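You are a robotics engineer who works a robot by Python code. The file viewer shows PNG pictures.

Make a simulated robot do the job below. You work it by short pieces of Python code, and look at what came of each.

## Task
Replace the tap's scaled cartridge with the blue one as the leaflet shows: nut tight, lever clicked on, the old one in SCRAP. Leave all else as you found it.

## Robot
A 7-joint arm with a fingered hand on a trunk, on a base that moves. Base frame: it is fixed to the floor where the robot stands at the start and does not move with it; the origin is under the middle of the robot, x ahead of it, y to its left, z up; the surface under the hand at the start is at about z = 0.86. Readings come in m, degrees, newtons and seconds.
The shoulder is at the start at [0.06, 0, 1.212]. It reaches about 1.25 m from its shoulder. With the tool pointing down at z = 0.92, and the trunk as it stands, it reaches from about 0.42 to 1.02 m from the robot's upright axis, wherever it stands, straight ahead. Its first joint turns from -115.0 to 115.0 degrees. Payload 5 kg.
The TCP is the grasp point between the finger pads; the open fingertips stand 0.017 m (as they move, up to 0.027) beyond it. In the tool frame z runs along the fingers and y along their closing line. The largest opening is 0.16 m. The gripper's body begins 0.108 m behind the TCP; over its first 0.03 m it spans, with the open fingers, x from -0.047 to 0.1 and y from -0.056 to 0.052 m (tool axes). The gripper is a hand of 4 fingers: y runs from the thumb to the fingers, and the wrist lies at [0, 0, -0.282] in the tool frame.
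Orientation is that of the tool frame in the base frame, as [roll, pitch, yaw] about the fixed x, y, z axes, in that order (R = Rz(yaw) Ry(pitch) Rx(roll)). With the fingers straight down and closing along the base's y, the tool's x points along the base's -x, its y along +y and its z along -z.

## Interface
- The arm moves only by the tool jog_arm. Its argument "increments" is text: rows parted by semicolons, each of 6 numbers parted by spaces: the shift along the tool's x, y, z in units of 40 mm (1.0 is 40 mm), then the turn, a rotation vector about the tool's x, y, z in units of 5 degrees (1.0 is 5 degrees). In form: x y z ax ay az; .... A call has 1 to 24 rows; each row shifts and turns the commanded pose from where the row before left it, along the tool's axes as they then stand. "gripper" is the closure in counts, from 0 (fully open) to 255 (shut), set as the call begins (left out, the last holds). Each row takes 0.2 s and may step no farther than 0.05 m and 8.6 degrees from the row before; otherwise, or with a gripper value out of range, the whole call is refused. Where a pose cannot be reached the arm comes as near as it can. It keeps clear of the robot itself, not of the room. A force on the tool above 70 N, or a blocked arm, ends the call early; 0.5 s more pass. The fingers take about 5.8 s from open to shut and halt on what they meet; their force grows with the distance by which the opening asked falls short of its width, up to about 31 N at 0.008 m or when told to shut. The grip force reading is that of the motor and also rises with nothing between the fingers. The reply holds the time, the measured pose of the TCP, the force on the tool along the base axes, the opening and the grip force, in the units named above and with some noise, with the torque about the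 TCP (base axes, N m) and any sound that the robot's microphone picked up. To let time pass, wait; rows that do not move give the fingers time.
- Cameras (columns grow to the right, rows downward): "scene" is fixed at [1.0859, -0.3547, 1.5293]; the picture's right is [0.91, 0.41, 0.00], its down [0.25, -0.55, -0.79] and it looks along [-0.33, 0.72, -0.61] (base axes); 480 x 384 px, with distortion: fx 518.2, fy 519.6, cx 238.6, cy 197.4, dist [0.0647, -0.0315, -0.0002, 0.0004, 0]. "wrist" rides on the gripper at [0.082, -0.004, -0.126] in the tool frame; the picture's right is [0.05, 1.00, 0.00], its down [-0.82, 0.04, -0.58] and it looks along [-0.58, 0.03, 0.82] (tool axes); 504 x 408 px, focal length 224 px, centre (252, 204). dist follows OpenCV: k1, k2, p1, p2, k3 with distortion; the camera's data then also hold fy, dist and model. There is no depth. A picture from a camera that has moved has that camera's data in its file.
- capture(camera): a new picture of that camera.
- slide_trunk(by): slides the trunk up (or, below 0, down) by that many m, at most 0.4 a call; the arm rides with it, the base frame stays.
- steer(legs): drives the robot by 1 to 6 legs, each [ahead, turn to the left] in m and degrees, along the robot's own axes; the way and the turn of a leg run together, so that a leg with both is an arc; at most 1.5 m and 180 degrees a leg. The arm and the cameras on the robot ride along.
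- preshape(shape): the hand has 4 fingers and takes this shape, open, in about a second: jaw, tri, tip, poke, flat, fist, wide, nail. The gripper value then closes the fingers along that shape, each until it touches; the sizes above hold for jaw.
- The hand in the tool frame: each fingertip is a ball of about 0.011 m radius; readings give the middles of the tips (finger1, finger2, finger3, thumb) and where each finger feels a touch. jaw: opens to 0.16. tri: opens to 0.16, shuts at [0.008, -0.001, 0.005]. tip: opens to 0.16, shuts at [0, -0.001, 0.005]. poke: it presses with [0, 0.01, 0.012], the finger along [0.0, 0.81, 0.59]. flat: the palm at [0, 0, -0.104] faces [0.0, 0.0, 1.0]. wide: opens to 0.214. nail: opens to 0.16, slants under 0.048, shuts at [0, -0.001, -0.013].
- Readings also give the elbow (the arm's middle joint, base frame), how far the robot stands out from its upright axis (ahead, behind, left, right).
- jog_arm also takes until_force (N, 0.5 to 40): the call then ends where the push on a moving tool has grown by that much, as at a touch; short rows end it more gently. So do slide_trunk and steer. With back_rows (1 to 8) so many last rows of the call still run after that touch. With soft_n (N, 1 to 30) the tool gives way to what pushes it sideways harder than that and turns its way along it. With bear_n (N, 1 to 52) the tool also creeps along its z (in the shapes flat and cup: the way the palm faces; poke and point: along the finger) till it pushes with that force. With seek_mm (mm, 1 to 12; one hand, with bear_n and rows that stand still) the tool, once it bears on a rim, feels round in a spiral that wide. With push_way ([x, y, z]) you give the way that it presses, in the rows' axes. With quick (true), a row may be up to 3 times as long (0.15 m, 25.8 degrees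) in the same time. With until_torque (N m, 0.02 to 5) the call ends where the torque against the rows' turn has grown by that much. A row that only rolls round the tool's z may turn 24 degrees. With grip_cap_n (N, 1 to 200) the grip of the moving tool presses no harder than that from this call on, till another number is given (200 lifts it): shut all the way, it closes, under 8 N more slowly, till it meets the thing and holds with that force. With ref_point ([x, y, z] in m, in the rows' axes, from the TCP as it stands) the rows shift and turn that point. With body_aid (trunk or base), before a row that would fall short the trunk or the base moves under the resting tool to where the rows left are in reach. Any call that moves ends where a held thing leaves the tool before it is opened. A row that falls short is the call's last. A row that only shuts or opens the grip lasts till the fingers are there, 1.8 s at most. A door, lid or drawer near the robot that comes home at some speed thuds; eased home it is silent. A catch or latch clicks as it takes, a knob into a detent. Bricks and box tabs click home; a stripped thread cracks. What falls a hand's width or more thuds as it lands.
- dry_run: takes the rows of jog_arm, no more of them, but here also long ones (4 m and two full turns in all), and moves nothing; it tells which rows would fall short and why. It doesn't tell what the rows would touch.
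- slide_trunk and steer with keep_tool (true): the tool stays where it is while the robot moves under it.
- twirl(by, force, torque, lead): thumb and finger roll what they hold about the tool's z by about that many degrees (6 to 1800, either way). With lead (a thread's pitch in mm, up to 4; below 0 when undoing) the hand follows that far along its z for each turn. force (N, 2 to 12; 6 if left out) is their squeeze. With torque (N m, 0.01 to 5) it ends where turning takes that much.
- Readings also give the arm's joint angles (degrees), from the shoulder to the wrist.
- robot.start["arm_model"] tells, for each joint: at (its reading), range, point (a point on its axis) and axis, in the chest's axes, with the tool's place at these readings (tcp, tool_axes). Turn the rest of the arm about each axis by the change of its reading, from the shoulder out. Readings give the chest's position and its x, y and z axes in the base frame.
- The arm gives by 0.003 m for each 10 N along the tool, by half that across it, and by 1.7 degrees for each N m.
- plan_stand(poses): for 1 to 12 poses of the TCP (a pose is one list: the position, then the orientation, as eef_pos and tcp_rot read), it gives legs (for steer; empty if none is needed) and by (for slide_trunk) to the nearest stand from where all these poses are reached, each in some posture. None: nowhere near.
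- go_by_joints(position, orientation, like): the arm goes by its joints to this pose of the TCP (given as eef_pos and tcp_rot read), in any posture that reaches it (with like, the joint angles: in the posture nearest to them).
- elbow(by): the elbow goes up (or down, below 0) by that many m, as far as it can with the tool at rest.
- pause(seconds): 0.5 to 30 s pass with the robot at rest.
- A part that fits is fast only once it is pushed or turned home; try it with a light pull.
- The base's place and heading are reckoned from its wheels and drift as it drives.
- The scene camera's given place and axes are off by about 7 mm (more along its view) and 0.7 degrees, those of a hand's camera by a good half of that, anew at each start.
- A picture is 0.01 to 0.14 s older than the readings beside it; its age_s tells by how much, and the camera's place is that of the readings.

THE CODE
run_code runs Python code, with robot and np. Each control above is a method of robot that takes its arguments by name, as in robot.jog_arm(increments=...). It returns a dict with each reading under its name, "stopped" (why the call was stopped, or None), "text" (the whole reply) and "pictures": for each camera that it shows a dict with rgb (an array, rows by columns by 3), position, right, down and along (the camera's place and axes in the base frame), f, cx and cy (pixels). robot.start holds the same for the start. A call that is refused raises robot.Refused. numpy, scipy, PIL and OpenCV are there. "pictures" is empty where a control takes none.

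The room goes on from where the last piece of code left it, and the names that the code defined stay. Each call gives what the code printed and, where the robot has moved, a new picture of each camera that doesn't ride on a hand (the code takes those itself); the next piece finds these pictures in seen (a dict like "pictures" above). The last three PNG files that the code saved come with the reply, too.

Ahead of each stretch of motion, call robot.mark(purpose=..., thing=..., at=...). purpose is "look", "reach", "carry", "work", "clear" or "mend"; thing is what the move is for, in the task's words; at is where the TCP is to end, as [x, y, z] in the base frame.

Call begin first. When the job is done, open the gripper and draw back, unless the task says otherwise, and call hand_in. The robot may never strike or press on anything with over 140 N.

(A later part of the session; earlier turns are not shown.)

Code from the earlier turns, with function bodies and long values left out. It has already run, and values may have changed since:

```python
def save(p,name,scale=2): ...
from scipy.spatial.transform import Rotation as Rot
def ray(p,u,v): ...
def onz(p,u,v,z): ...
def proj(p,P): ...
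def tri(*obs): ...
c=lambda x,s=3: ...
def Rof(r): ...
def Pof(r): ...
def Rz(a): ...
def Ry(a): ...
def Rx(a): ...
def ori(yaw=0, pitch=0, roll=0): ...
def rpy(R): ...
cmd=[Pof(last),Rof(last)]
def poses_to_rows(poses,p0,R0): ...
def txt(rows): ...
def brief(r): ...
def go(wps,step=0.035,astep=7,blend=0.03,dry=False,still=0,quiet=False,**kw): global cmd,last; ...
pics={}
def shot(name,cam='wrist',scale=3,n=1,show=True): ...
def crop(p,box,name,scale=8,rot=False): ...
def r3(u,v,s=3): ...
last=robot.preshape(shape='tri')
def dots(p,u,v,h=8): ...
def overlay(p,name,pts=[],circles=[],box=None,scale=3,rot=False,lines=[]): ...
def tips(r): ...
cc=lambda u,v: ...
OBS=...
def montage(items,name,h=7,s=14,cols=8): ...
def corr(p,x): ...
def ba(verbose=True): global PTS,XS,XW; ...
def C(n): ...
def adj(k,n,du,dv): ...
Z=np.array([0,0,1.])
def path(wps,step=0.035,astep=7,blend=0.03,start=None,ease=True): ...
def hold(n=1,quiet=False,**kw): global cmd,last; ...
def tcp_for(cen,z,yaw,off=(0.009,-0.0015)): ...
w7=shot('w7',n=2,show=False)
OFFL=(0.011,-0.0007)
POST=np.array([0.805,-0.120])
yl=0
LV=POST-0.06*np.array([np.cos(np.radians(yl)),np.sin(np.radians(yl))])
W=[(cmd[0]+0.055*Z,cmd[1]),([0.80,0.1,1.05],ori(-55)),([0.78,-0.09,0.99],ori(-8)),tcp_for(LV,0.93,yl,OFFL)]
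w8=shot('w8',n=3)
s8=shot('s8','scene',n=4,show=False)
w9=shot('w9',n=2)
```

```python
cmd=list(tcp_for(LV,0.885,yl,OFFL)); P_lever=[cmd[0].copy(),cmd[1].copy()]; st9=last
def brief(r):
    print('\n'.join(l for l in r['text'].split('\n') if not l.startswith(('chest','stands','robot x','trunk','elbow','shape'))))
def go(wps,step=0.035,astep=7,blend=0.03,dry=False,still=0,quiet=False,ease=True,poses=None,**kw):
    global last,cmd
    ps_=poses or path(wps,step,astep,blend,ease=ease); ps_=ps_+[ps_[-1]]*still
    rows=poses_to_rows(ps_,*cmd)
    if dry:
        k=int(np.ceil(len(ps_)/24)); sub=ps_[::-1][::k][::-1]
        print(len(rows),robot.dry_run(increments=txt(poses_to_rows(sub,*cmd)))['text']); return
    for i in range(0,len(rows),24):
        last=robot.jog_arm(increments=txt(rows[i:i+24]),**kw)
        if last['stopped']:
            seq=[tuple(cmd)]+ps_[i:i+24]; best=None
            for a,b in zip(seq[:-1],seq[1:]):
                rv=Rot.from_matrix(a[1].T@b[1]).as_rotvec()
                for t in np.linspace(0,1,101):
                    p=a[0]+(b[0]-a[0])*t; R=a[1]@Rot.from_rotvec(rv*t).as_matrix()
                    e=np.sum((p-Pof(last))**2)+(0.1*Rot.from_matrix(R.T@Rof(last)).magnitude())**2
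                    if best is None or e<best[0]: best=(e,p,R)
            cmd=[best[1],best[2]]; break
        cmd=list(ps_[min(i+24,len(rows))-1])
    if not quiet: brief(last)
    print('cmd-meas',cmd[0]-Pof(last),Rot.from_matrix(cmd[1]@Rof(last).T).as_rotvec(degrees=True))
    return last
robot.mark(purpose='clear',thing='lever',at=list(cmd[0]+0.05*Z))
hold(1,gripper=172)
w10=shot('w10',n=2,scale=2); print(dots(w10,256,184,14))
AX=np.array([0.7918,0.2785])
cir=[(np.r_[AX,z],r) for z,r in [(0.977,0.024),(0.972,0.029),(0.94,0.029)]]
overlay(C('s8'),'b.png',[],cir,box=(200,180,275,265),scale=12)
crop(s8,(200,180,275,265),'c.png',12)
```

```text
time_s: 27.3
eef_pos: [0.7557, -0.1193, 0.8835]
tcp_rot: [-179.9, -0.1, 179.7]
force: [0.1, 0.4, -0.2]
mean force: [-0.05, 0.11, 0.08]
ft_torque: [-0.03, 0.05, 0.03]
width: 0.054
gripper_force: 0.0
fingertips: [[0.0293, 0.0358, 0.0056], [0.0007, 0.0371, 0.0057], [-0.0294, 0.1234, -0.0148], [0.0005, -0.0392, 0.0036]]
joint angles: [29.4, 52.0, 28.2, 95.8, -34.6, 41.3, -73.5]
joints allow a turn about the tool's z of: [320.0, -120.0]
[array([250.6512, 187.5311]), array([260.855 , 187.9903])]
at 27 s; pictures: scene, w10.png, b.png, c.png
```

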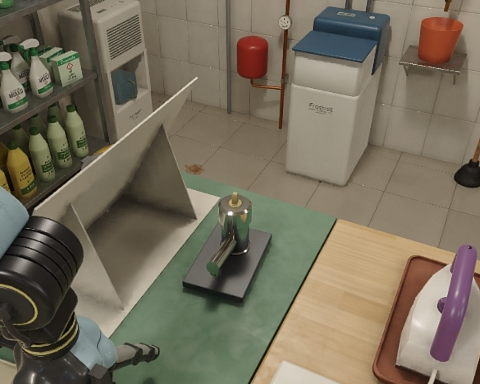

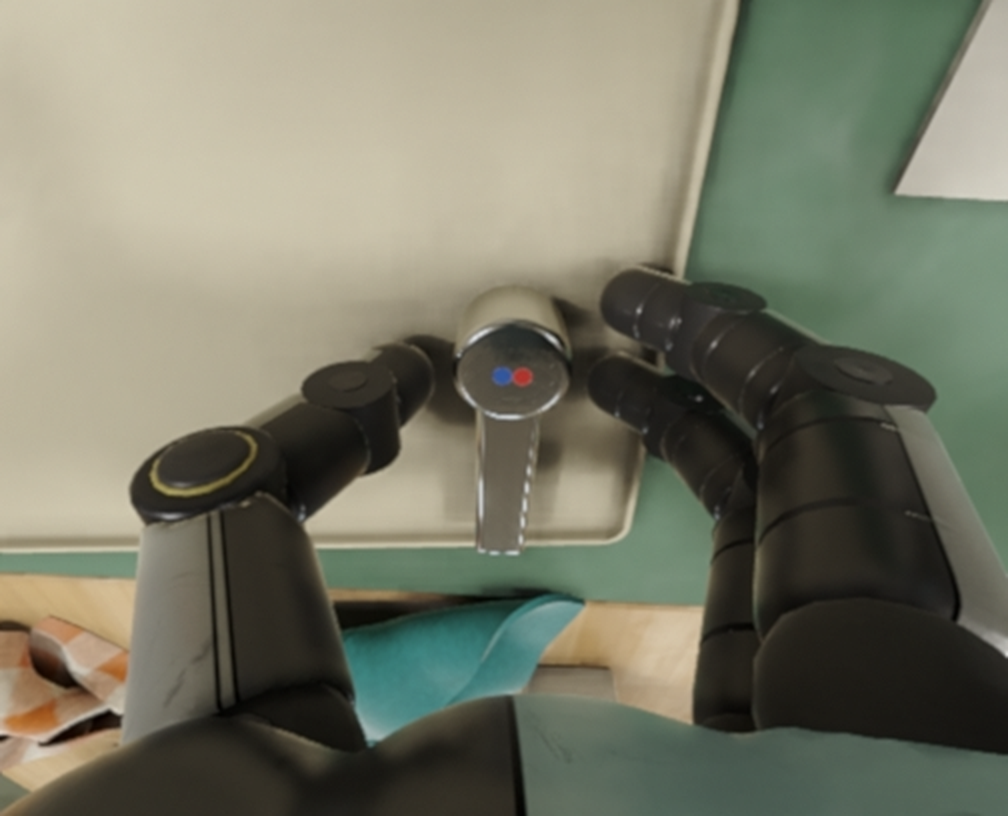

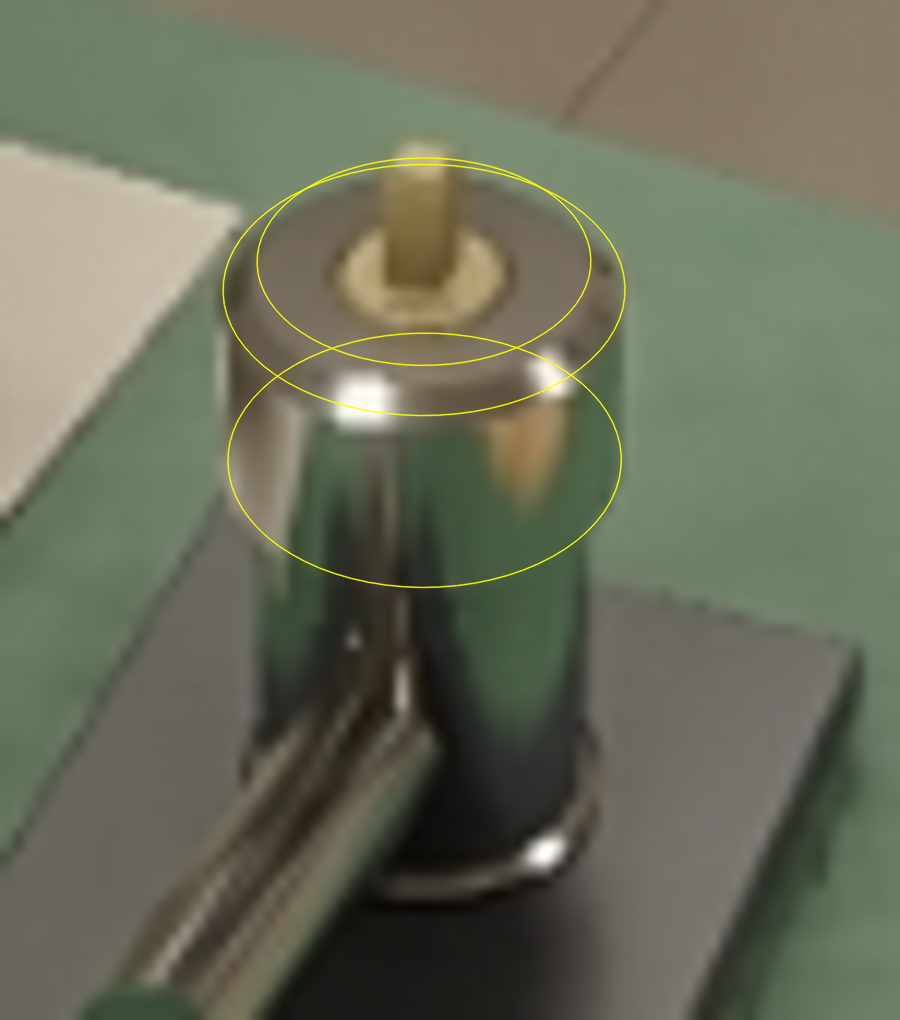

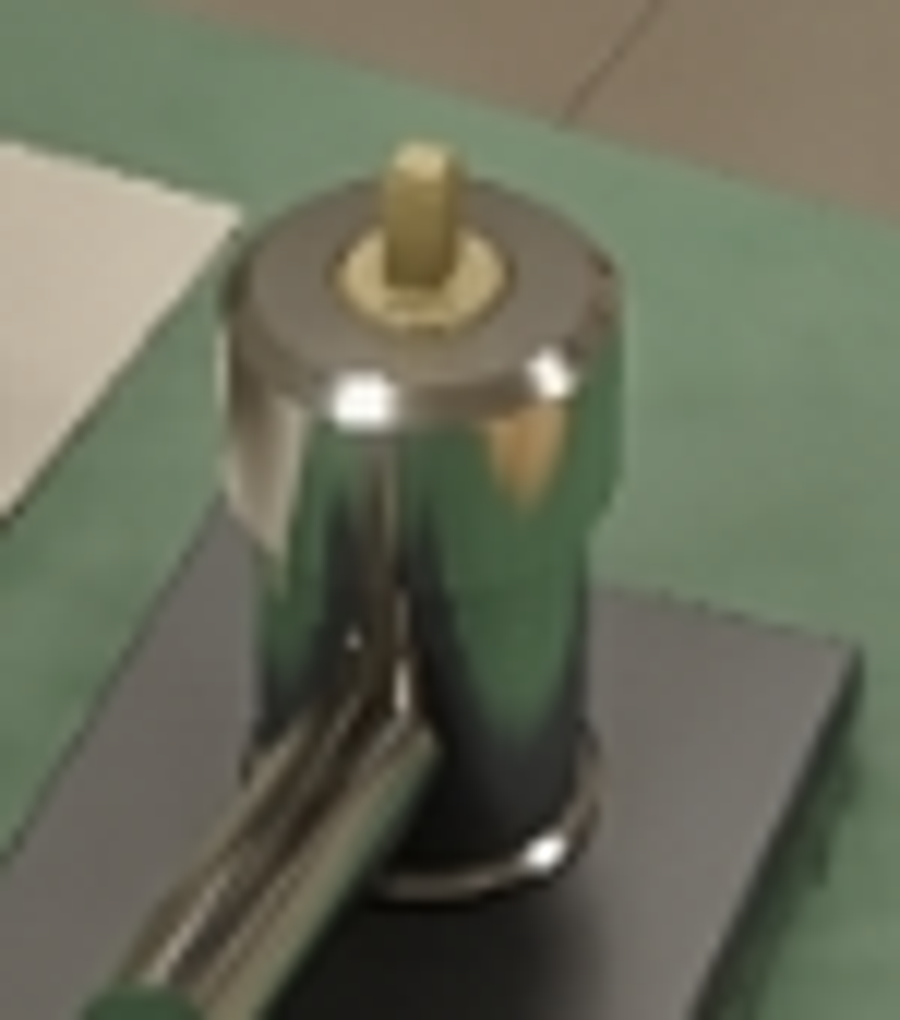

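```python
cmd[0][2]=0.884; st10=last
g=tcp_for(AX,0.962,-85.1,(0.010,-0.001))
robot.mark(purpose='reach',thing='chrome cap',at=list(g[0]))
go([(cmd[0]+0.07*Z,cmd[1]),([0.80,0.05,1.04],ori(-45)),([0.797,0.21,1.06],ori(-80)),(g[0]+0.085*Z,g[1])],blend=0.02,quiet=True)
w11=shot('w11',n=3,show=False); crop(w11,(150,40,380,250),'a.png',5)
go([g],step=0.012,gripper=125)
w12=shot('w12',n=3,show=False); crop(w12,(150,80,380,290),'b.png',5)
```

```text
cmd-meas [ 0.0006 -0.0003  0.0018] [ 0.0171 -0.1993  0.    ]
time_s: 33.6
eef_pos: [0.7921, 0.2697, 0.9627]
tcp_rot: [-179.9, 0.1, 94.9]
force: [-0.5, 0.7, -0.2]
ft_torque: [0.0, 0.03, 0.0]
width: 0.0799
gripper_force: 0.0
fingertips: [[0.0295, 0.0516, 0.0065], [0.0004, 0.051, 0.006], [-0.0294, 0.1234, -0.0148], [-0.0004, -0.0532, 0.0037]]
joint angles: [-12.3, 49.2, 12.5, 81.8, -12.4, 50.5, 23.5]
joints allow a turn about the tool's z of: [190.0, -220.0]
cmd-meas [ 0.0016 -0.0011 -0.0007] [ 0.1082 -0.0911  0.0001]
at 34 s; pictures: scene, a.png, b.png
```

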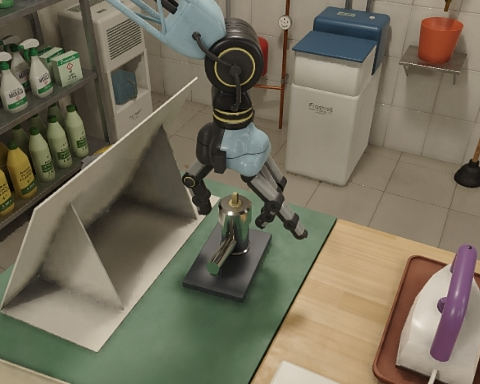

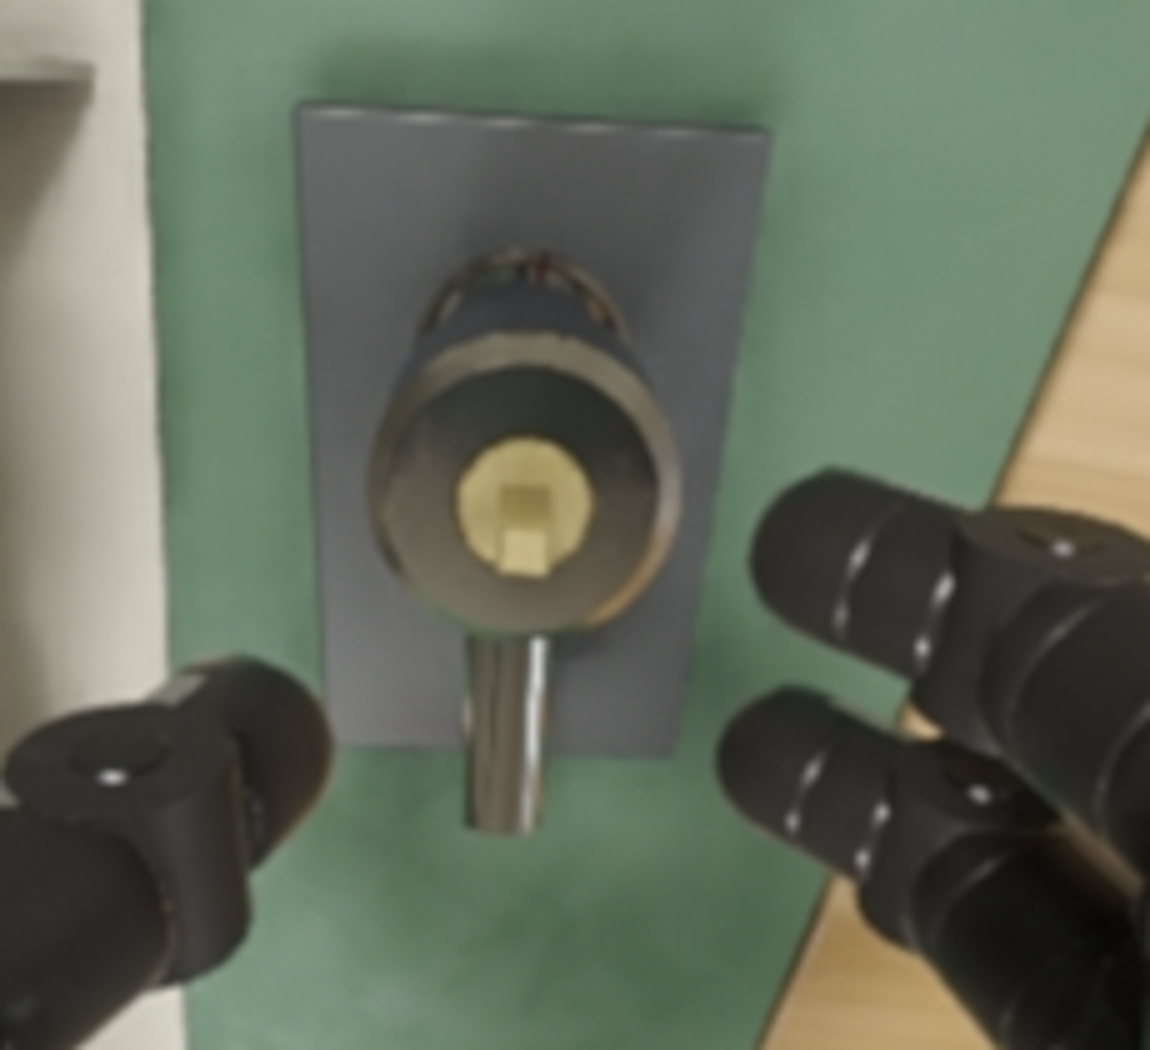

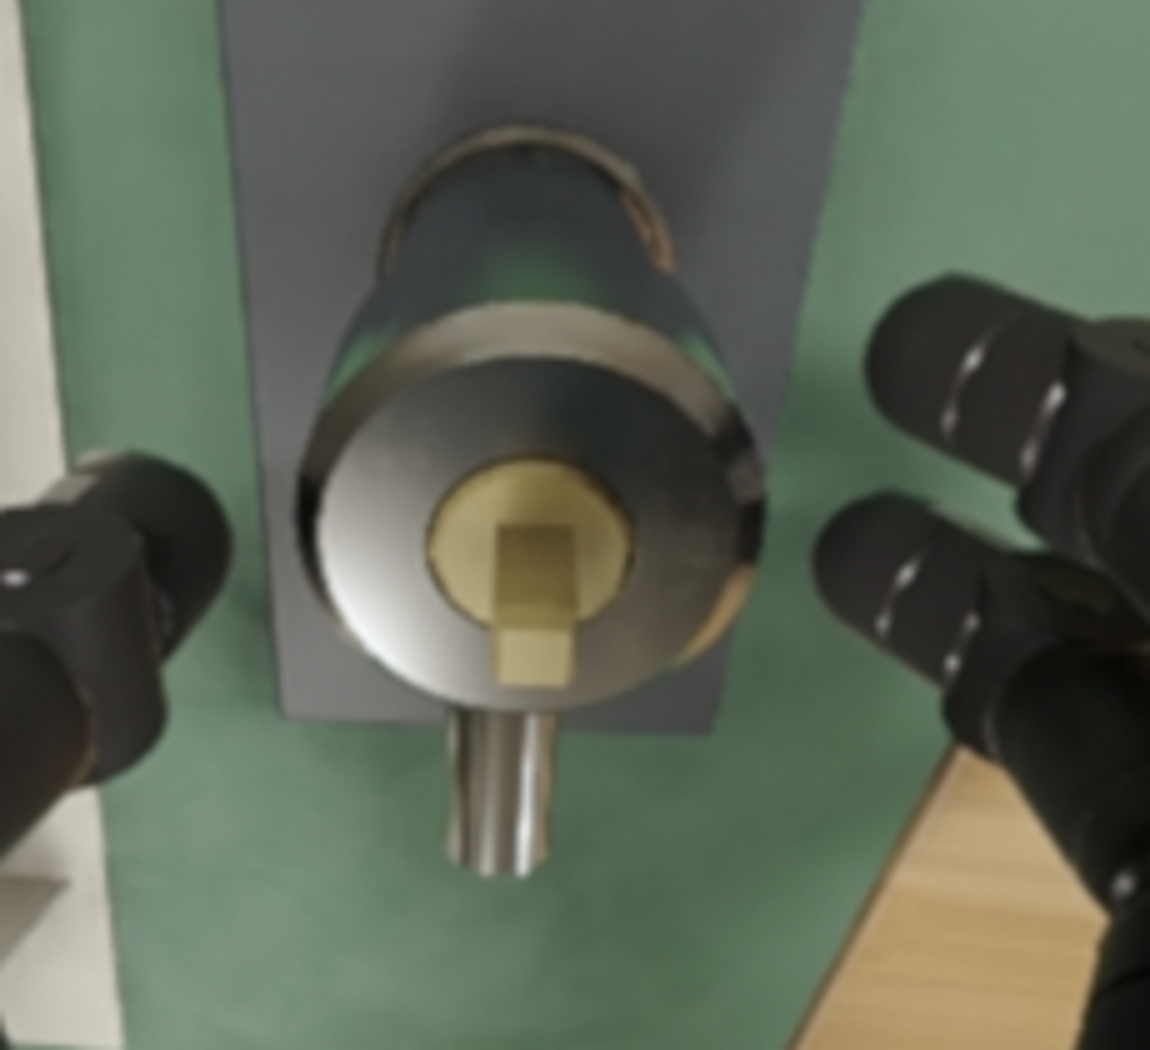

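```python
hold(1,gripper=255,grip_cap_n=20); st13=last
G_cap=[cmd[0].copy(),cmd[1].copy()]
w13=shot('w13',n=3,show=False)
def circ3(P):
    P=np.array(P)[:,:2]; A=np.c_[2*P,np.ones(len(P))]; s=np.linalg.lstsq(A,(P**2).sum(1),rcond=None)[0]; return s[:2],np.sqrt(s[2]+s[:2]@s[:2])
def feel(r):
    f=r['fingertips']; cen,rad=circ3([f[0],f[1],f[3]]); print('tips circle',cen,rad,Pof(r)+Rof(r)@np.r_[cen,0])
feel(last)
robot.mark(purpose='work',thing='chrome cap',at=list(cmd[0]+0.07*Z))
go([(cmd[0]+0.012*Z,cmd[1])],step=0.004)
w14=shot('w14',n=2,show=False); crop(w14,(150,80,380,290),'a.png',4)
crop(shot('s14','scene',n=3,show=False),(175,140,320,310),'b.png',6)
```

```text
time_s: 35.9
eef_pos: [0.792, 0.2696, 0.9627]
tcp_rot: [-179.9, 0.1, 94.9]
force: [-0.1, 0.1, 0.0]
mean force: [0.03, -0.02, 0.06]
ft_torque: [0.02, 0.01, 0.05]
width: 0.0464
gripper_force: 20.0
fingertips: [[0.0295, 0.0312, 0.0062], [0.0001, 0.0339, 0.0052], [-0.0299, 0.1133, -0.0048], [-0.0001, -0.0354, 0.0036]]
touch: [[0.0264, 0.0236, 0.0053], [0.0032, 0.026, 0.0059], -, [0.0036, -0.0283, 0.0043]]
joint angles: [-12.3, 49.2, 12.5, 81.8, -12.4, 50.4, 23.5]
joints allow a turn about the tool's z of: [190.0, -220.0]
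tips circle [ 0.0117 -0.0008] 0.03658457767766041 [0.7902 0.2812 0.9627]
time_s: 37.3
eef_pos: [0.7934, 0.2678, 0.9737]
tcp_rot: [-179.9, 0.1, 94.9]
force: [1.2, -0.8, -0.7]
ft_torque: [-0.02, -0.01, -0.03]
width: 0.0464
gripper_force: 20.2
fingertips: [[0.0295, 0.0312, 0.0062], [0.0001, 0.0339, 0.0052], [-0.0295, 0.0934, 0.0042], [-0.0001, -0.0354, 0.0036]]
touch: [[0.0272, 0.0246, 0.007], [0.0027, 0.026, 0.0056], -, [0.0049, -0.0277, 0.0039]]
joint angles: [-12.2, 48.3, 12.6, 81.8, -12.2, 51.3, 23.4]
joints allow a turn about the tool's z of: [190.0, -220.0]
cmd-meas [0.0003 0.0008 0.0003] [ 0.1082 -0.0911  0.0001]
at 37 s; pictures: scene, a.png, b.png
```

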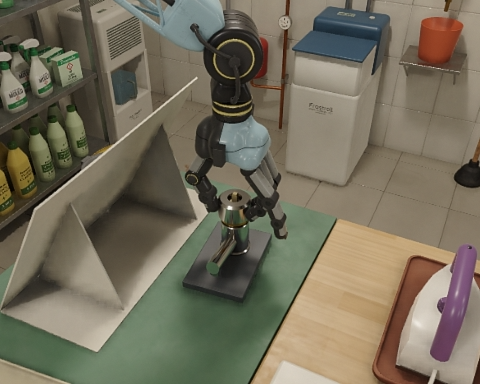

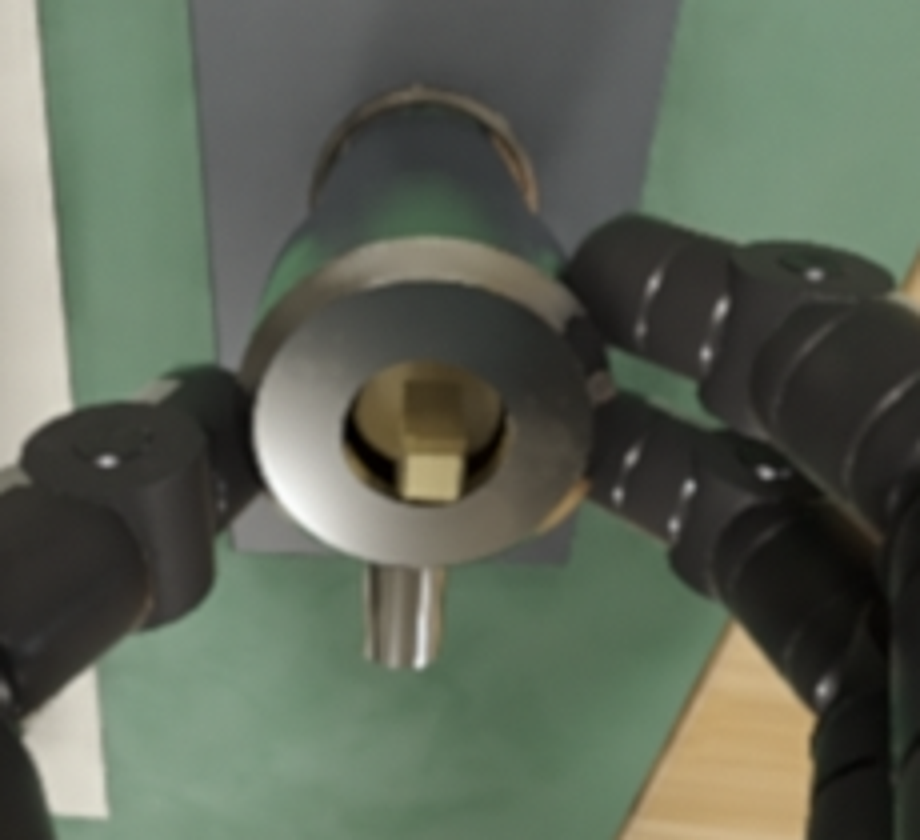

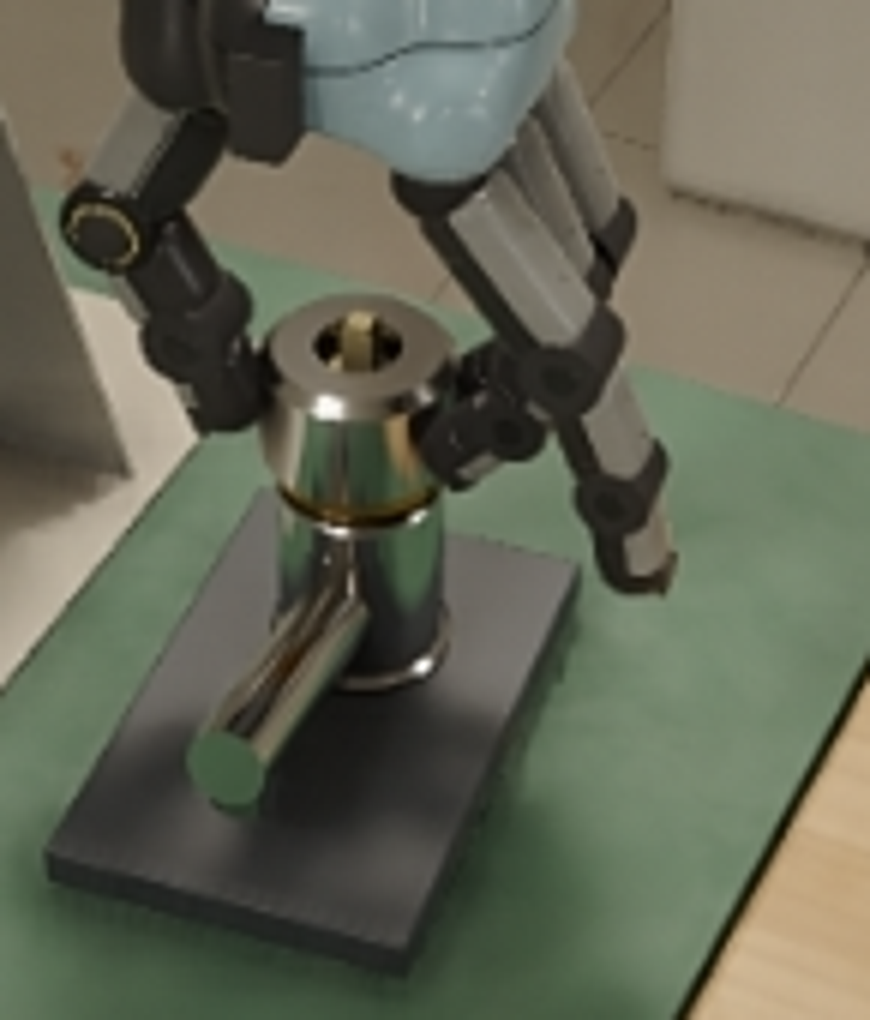

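```python
CAP=np.array([0.805,0.01]); OFFC=(0.011,-0.001)
robot.mark(purpose='carry',thing='chrome cap',at=list(tcp_for(CAP,0.884,-85.1,OFFC)[0]))
R85=ori(-85.1)
p1=path([(cmd[0]+0.055*Z,R85)],step=0.014,ease=False)
p2=path([(cmd[0]+0.085*Z,R85),([0.80,0.19,1.055],R85),tcp_for(CAP,0.97,-85.1,OFFC),tcp_for(CAP,0.897,-85.1,OFFC)],start=p1[-1],blend=0.02)
go(None,poses=p1+p2,quiet=True)
go([tcp_for(CAP,0.876,-85.1,OFFC)],step=0.003,until_force=2.5)
w15=shot('w15',n=2,scale=2)
s15=shot('s15','scene',n=4,show=False); crop(s15,(200,180,275,265),'c.png',12)
```

```text
cmd-meas [-0.0009 -0.0001  0.0009] [ 0.1167 -0.1907  0.0002]
time_s: 43.4
eef_pos: [0.8079, -0.0001, 0.8812]
tcp_rot: [-179.9, 0.1, 94.9]
force: [-0.5, 0.0, -0.1]
ft_torque: [0.03, -0.06, 0.01]
width: 0.0462
gripper_force: 20.4
fingertips: [[0.0295, 0.0312, 0.0062], [0.0001, 0.0339, 0.0052], [-0.0295, 0.0934, 0.0042], [-0.0005, -0.0363, 0.0044]]
touch: [[0.0265, 0.0234, 0.0054], [0.0028, 0.0261, 0.0064], -, [0.0033, -0.0282, 0.0036]]
joint angles: [7.6, 52.1, 11.3, 88.4, -13.9, 40.9, 5.0]
joints allow a turn about the tool's z of: [220.0, -210.0]
stopped in row 8: the force on the tool changed by as much as was asked; the commanded pose now lies on the row's line, as far along as the tool got
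cmd-meas [-0.001  -0.0008 -0.    ] [ 0.1082 -0.0911  0.0001]
at 43 s; pictures: scene, w15.png, c.png
```

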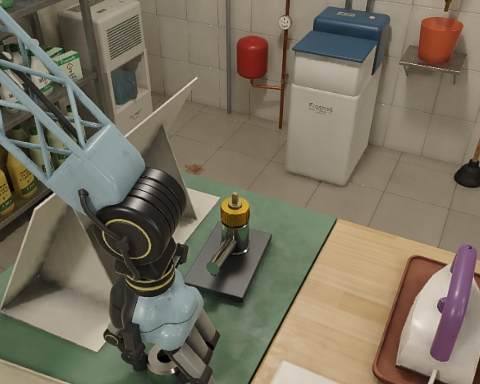

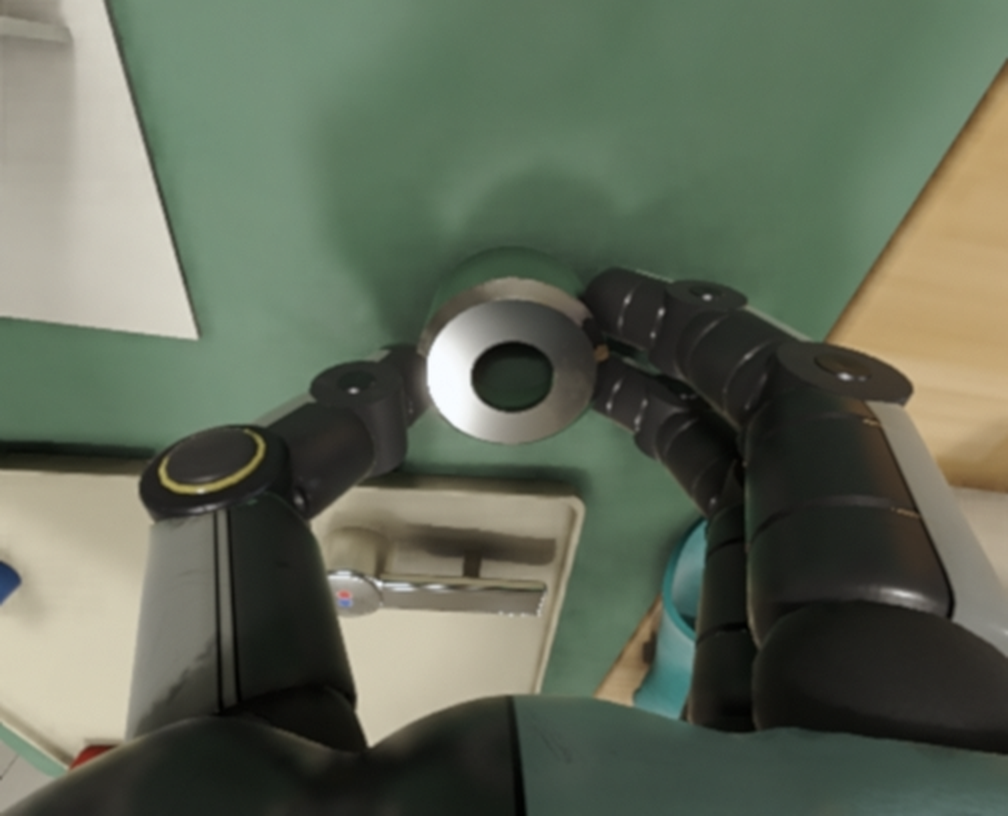

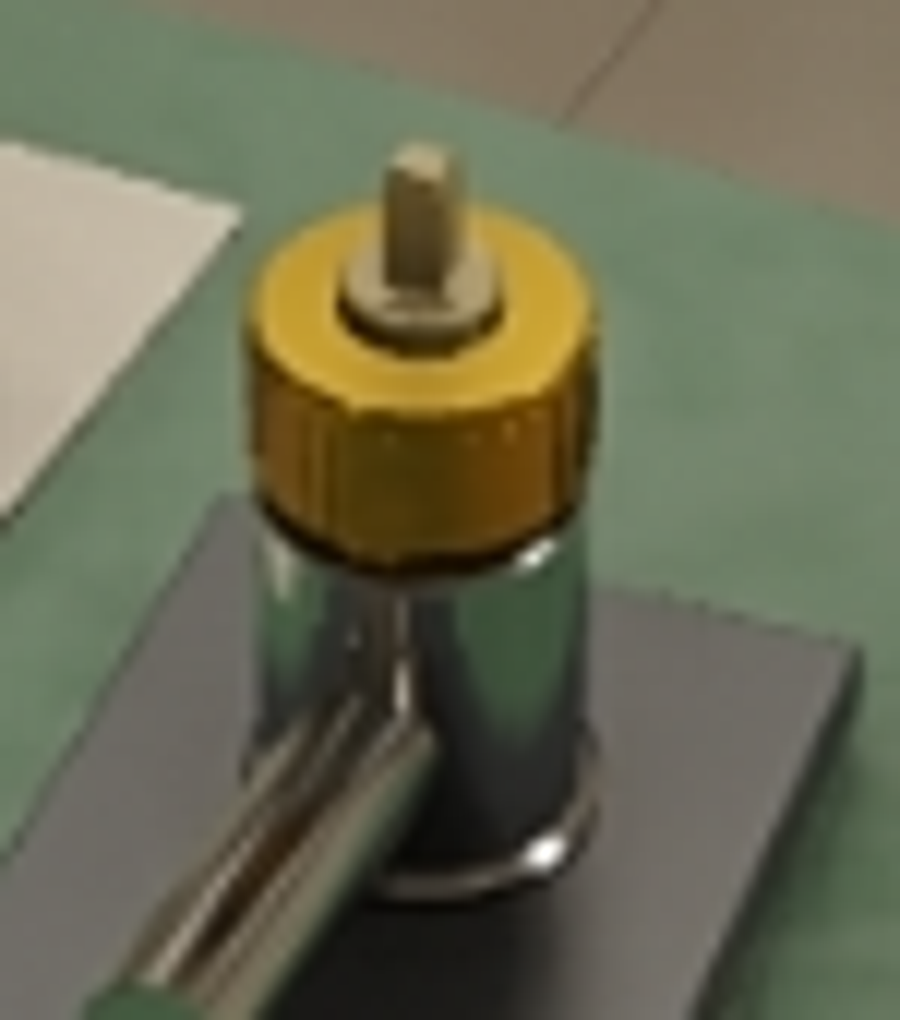

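```python
robot.mark(purpose='clear',thing='chrome cap',at=list(cmd[0]+0.07*Z))
hold(1,gripper=135); cmd[0][2]=Pof(last)[2]; P_cap=[cmd[0].copy(),cmd[1].copy()]; st16=last
w16=shot('w16',n=3,show=False)
go([(cmd[0]+0.07*Z,R85)],quiet=True)
AX=np.array([0.7915,0.2792]); OFFJ=(0,-0.001)
robot.mark(purpose='reach',thing='nut',at=list(tcp_for(AX,0.962,-210,OFFJ)[0]))
last=robot.preshape(shape='jaw')
W=[([0.81,0.08,1.04],ori(-120)),tcp_for(AX,1.04,-210,OFFJ)]
go(W,dry=True,astep=8.4)
go(W,astep=8.4,gripper=135)
w17=shot('w17',n=4); st17=last
```

```text
time_s: 45.0
eef_pos: [0.808, -0.0001, 0.881]
tcp_rot: [-179.9, 0.1, 94.9]
force: [0.5, 0.2, 0.4]
mean force: [0.06, -0.01, 0.64]
ft_torque: [0.02, 0.0, 0.0]
width: 0.0745
gripper_force: 0.2
fingertips: [[0.0301, 0.0475, 0.0071], [-0.0002, 0.0476, 0.0057], [-0.0294, 0.1234, -0.0142], [-0.0005, -0.05, 0.0037]]
joint angles: [7.6, 52.2, 11.3, 88.4, -13.9, 40.9, 5.0]
joints allow a turn about the tool's z of: [220.0, -210.0]
cmd-meas [ 0.0003  0.0001 -0.0013] [ 0.1082 -0.0911  0.0001]
18 every row is in reach
fingertips at the last pose, as now bent (base frame): [[0.773, 0.187, 1.034], [0.747, 0.201, 1.034], [0.719, 0.214, 1.035], [0.837, 0.357, 1.036]]
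time_s: 51.5
eef_pos: [0.7921, 0.2792, 1.0411]
tcp_rot: [179.7, 0.2, -30.1]
force: [0.1, -0.6, 0.4]
ft_torque: [0.02, -0.02, -0.02]
width: 0.0748
gripper_force: 0.1
fingertips: [[0.0307, 0.0477, 0.0059], [-0.0006, 0.0483, 0.0065], [-0.0303, 0.0477, 0.006], [0.0004, -0.0498, 0.0042]]
joint angles: [-30.8, 44.8, -16.0, 79.8, 13.3, 57.5, 132.2]
joints allow a turn about the tool's z of: [60.0, -350.0]
cmd-meas [-0.0011 -0.0009 -0.0011] [ 0.1595 -0.3233  0.0995]
at 52 s; pictures: scene, w17.png
```

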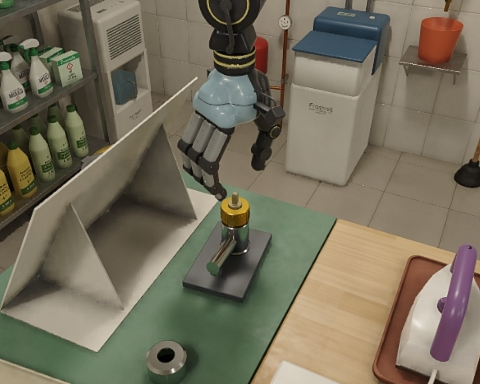

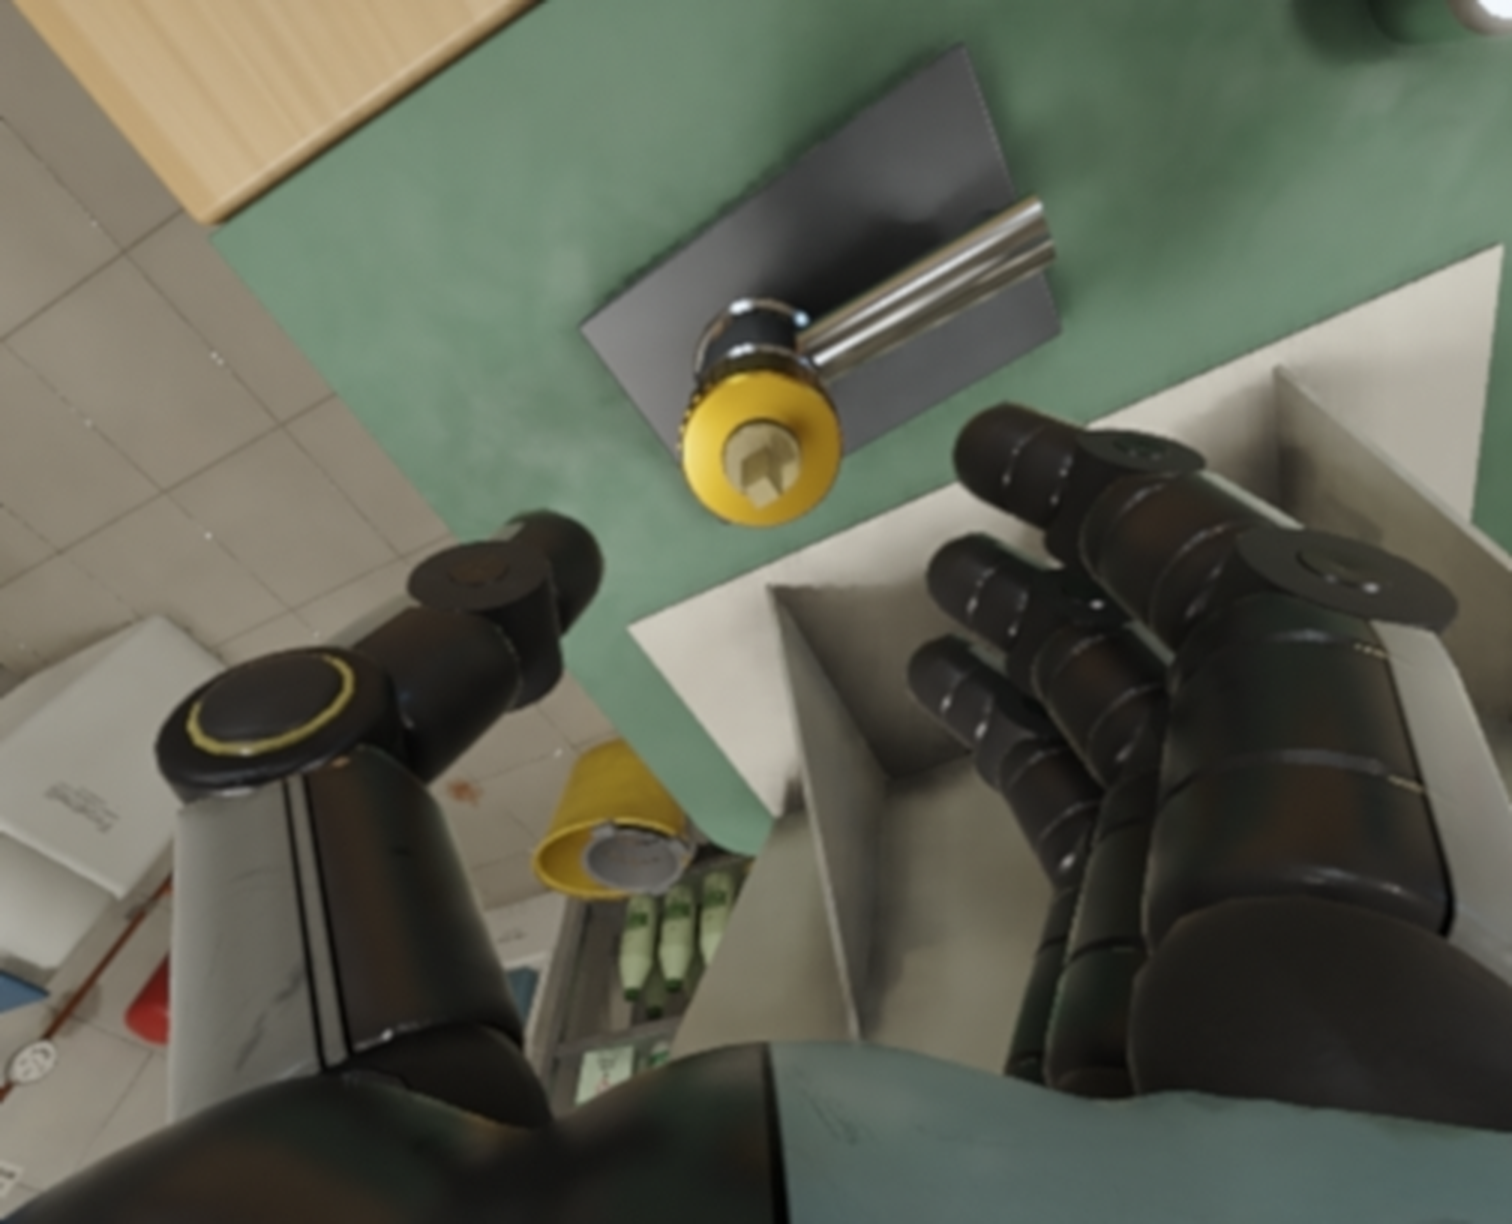

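```python
cr=lambda u,v,s,x0,y0:(x0+c(u,s),y0+c(v,s))
OBS['B']['w17']=cc(580,329);OBS['D']['w17']=cc(964,46);OBS['C']['w17']=cc(1061,333);OBS['E']['w17']=cc(1504,243)
OBS['G']={'w17':cc(627,628),'s1':cc(661,592)}
OBS['S']={'w11':cr(524,553,5,150,40),'w12':cr(533,657,5,150,80),'w17':cc(763,490),'s1':cr(422,163,12,200,180)}
OBS['A']['w11']=cr(295,104,5,150,40);OBS['B']['w11']=cr(772,132,5,150,40);OBS['D']['w11']=cr(673,758,5,150,40)
OBS['C']['w12']=cr(281,717,5,150,80);OBS['D']['w12']=cr(714,736,5,150,80)
OBS['E']['w9']=cc(1339,286);OBS['E']['w15']=cr(201,339,2,0,0)
montage([(k+' '+n,pics[n],uv) for k in OBS for n,uv in OBS[k].items() if n in('w5','w8','w9','w11','w12','w15','w17') or k in 'GS'],'a.png')
ba()
```

```text
XW [-0.0017  0.002  -0.0028  0.0013 -0.0043  0.0044] [0.0005 0.0009 0.0014 0.0014 0.0014 0.0017] 
XS [-0.0036  0.0021 -0.0045 -0.0056  0.0038  0.0013] [0.003  0.0025 0.002  0.0028 0.0034 0.002 ] rms 0.6882955762624712
A [0.7327 0.3294 0.8739] [0.0005 0.0005 0.0016] {'w3': [-0.7, -0.1], 'w4': [0.0, 0.1], 'w0': [1.1, 0.9], 'w11': [-0.1, -0.2]}
B [0.841  0.3382 0.8739] [0.0005 0.0005 0.0017] {'w3': [-0.5, -0.3], 'w4': [-0.6, -0.0], 's1': [0.2, -0.1], 'w17': [-0.0, -0.4], 'w11': [-0.1, -0.0]}
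C [0.7462 0.1608 0.8738] [0.0004 0.0005 0.0016] {'w3': [-0.4, -0.1], 'w4': [-0.1, -0.1], 's1': [-0.1, 0.0], 'w0': [1.0, 0.9], 'w5': [-0.4, 0.5], 'w17': [1.3, -0.1], 'w12': [1.2, -1.2]}
D [0.8546 0.17   0.8742] [0.0004 0.0005 0.0016] {'w3': [-0.4, 0.0], 'w4': [-0.6, -0.5], 's1': [-0.0, 0.1], 'w0': [0.4, 0.6], 'w5': [-0.8, 0.6], 'w17': [0.2, -0.7], 'w11': [-0.0, 0.2], 'w12': [1.0, -1.3]}
E [ 0.6936 -0.008   0.8627] [0.0005 0.0004 0.0016] {'w0': [0.9, 0.6], 'w3': [-0.3, 0.2], 'w4': [0.3, 0.0], 's1': [0.1, -0.0], 'w5': [-0.5, 0.3], 'w8': [0.5, -1.1], 'w17': [1.0, 0.1], 'w9': [-1.5, 1.5], 'w15': [-0.0, -0.1]}
F [ 0.651  -0.0074  1.1268] [0.0006 0.0006 0.0016] {'w0': [2.3, 1.8], 'w1': [-0.1, -0.3], 's1': [-0.0, -0.1]}
I [ 0.9915 -0.0376  1.0556] [0.0012 0.0009 0.0017] {'w0': [0.9, 0.3], 'w1': [-0.6, 1.0], 's1': [-0.0, 0.0]}
K [0.5546 0.009  0.9594] [0.001  0.001  0.0021] {'w1': [-0.4, -0.4], 'w2': [0.5, 0.4]}
L [0.5557 0.1448 0.958 ] [0.001  0.0008 0.0022] {'w1': [0.3, -0.3], 'w2': [-0.1, 0.6]}
M [0.5105 0.0083 0.8829] [0.0009 0.001  0.0022] {'w1': [-0.3, -0.6], 'w2': [0.4, 0.7]}
N [0.5117 0.145  0.8825] [0.0009 0.0008 0.0023] {'w1': [0.2, -0.4], 'w2': [-0.0, 0.6]}
bl [0.7883 0.2784 1.0054] [0.0004 0.0004 0.0015] {'w3': [-0.3, -0.1], 'w4': [0.0, -0.2], 's1': [0.1, 0.0], 'w5': [-1.5, 1.3]}
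rd [0.7948 0.2789 1.0055] [0.0004 0.0004 0.0015] {'w3': [-0.6, -0.1], 'w4': [-0.0, -0.3], 's1': [-0.1, 0.0], 'w5': [-1.3, 1.3]}
G [0.6948 0.4154 0.8596] [0.0019 0.0023 0.0035] {'w17': [0.2, -0.0], 's1': [0.0, 0.0]}
S [0.7916 0.2786 0.9952] [0.0004 0.0005 0.0016] {'w11': [-0.2, -0.2], 'w12': [3.2, -2.5], 'w17': [1.4, 0.2], 's1': [-0.1, -0.0]}
at 52 s; pictures: a.png
```

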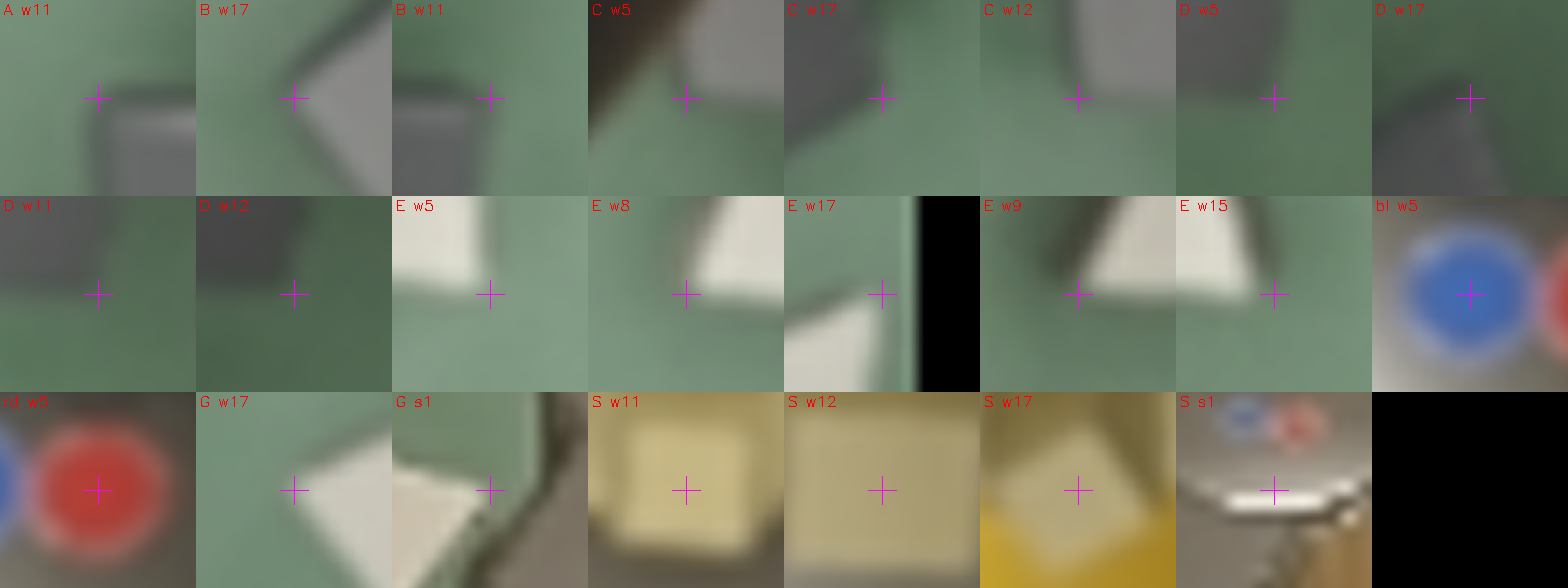

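```python
AX=np.array([0.7915,0.2788])
go([tcp_for(AX,0.961,-210,OFFJ)],step=0.02,gripper=150,quiet=True)
w18=shot('w18',n=3,show=False)
hold(1,gripper=255,grip_cap_n=200); feel(last)
w19=shot('w19',n=3,show=False); crop(w19,(150,80,380,290),'a.png',5); st19=last
s19=shot('s19','scene',n=3,show=False); crop(s19,(165,140,310,310),'b.png',6)
```

```text
cmd-meas [ 0.0007  0.0003 -0.0013] [-0.0866  0.0501  0.1   ]
time_s: 57.1
eef_pos: [0.7905, 0.2778, 0.9619]
tcp_rot: [179.8, -0.1, -30.2]
force: [-0.2, 2.8, 0.1]
mean force: [0.18, 0.29, 0.28]
ft_torque: [-0.13, 0.06, -0.01]
width: 0.0325
gripper_force: 30.7
fingertips: [[0.0301, 0.011, 0.0064], [0.0002, 0.0299, 0.006], [-0.0301, 0.0085, 0.0053], [-0.0005, -0.0366, 0.0028]]
touch: [[0.024, 0.0071, 0.0054], [0.0009, 0.023, 0.0061], [-0.0239, 0.0067, 0.0057], [0.0002, -0.028, 0.0036]]
joint angles: [-30.3, 49.6, -15.1, 81.8, 14.8, 50.6, 131.0]
joints allow a turn about the tool's z of: [70.0, -350.0]
tips circle [ 0.0001 -0.0034] 0.03325281349500618 [0.7923 0.2806 0.9619]
at 57 s; pictures: scene, a.png, b.png
```

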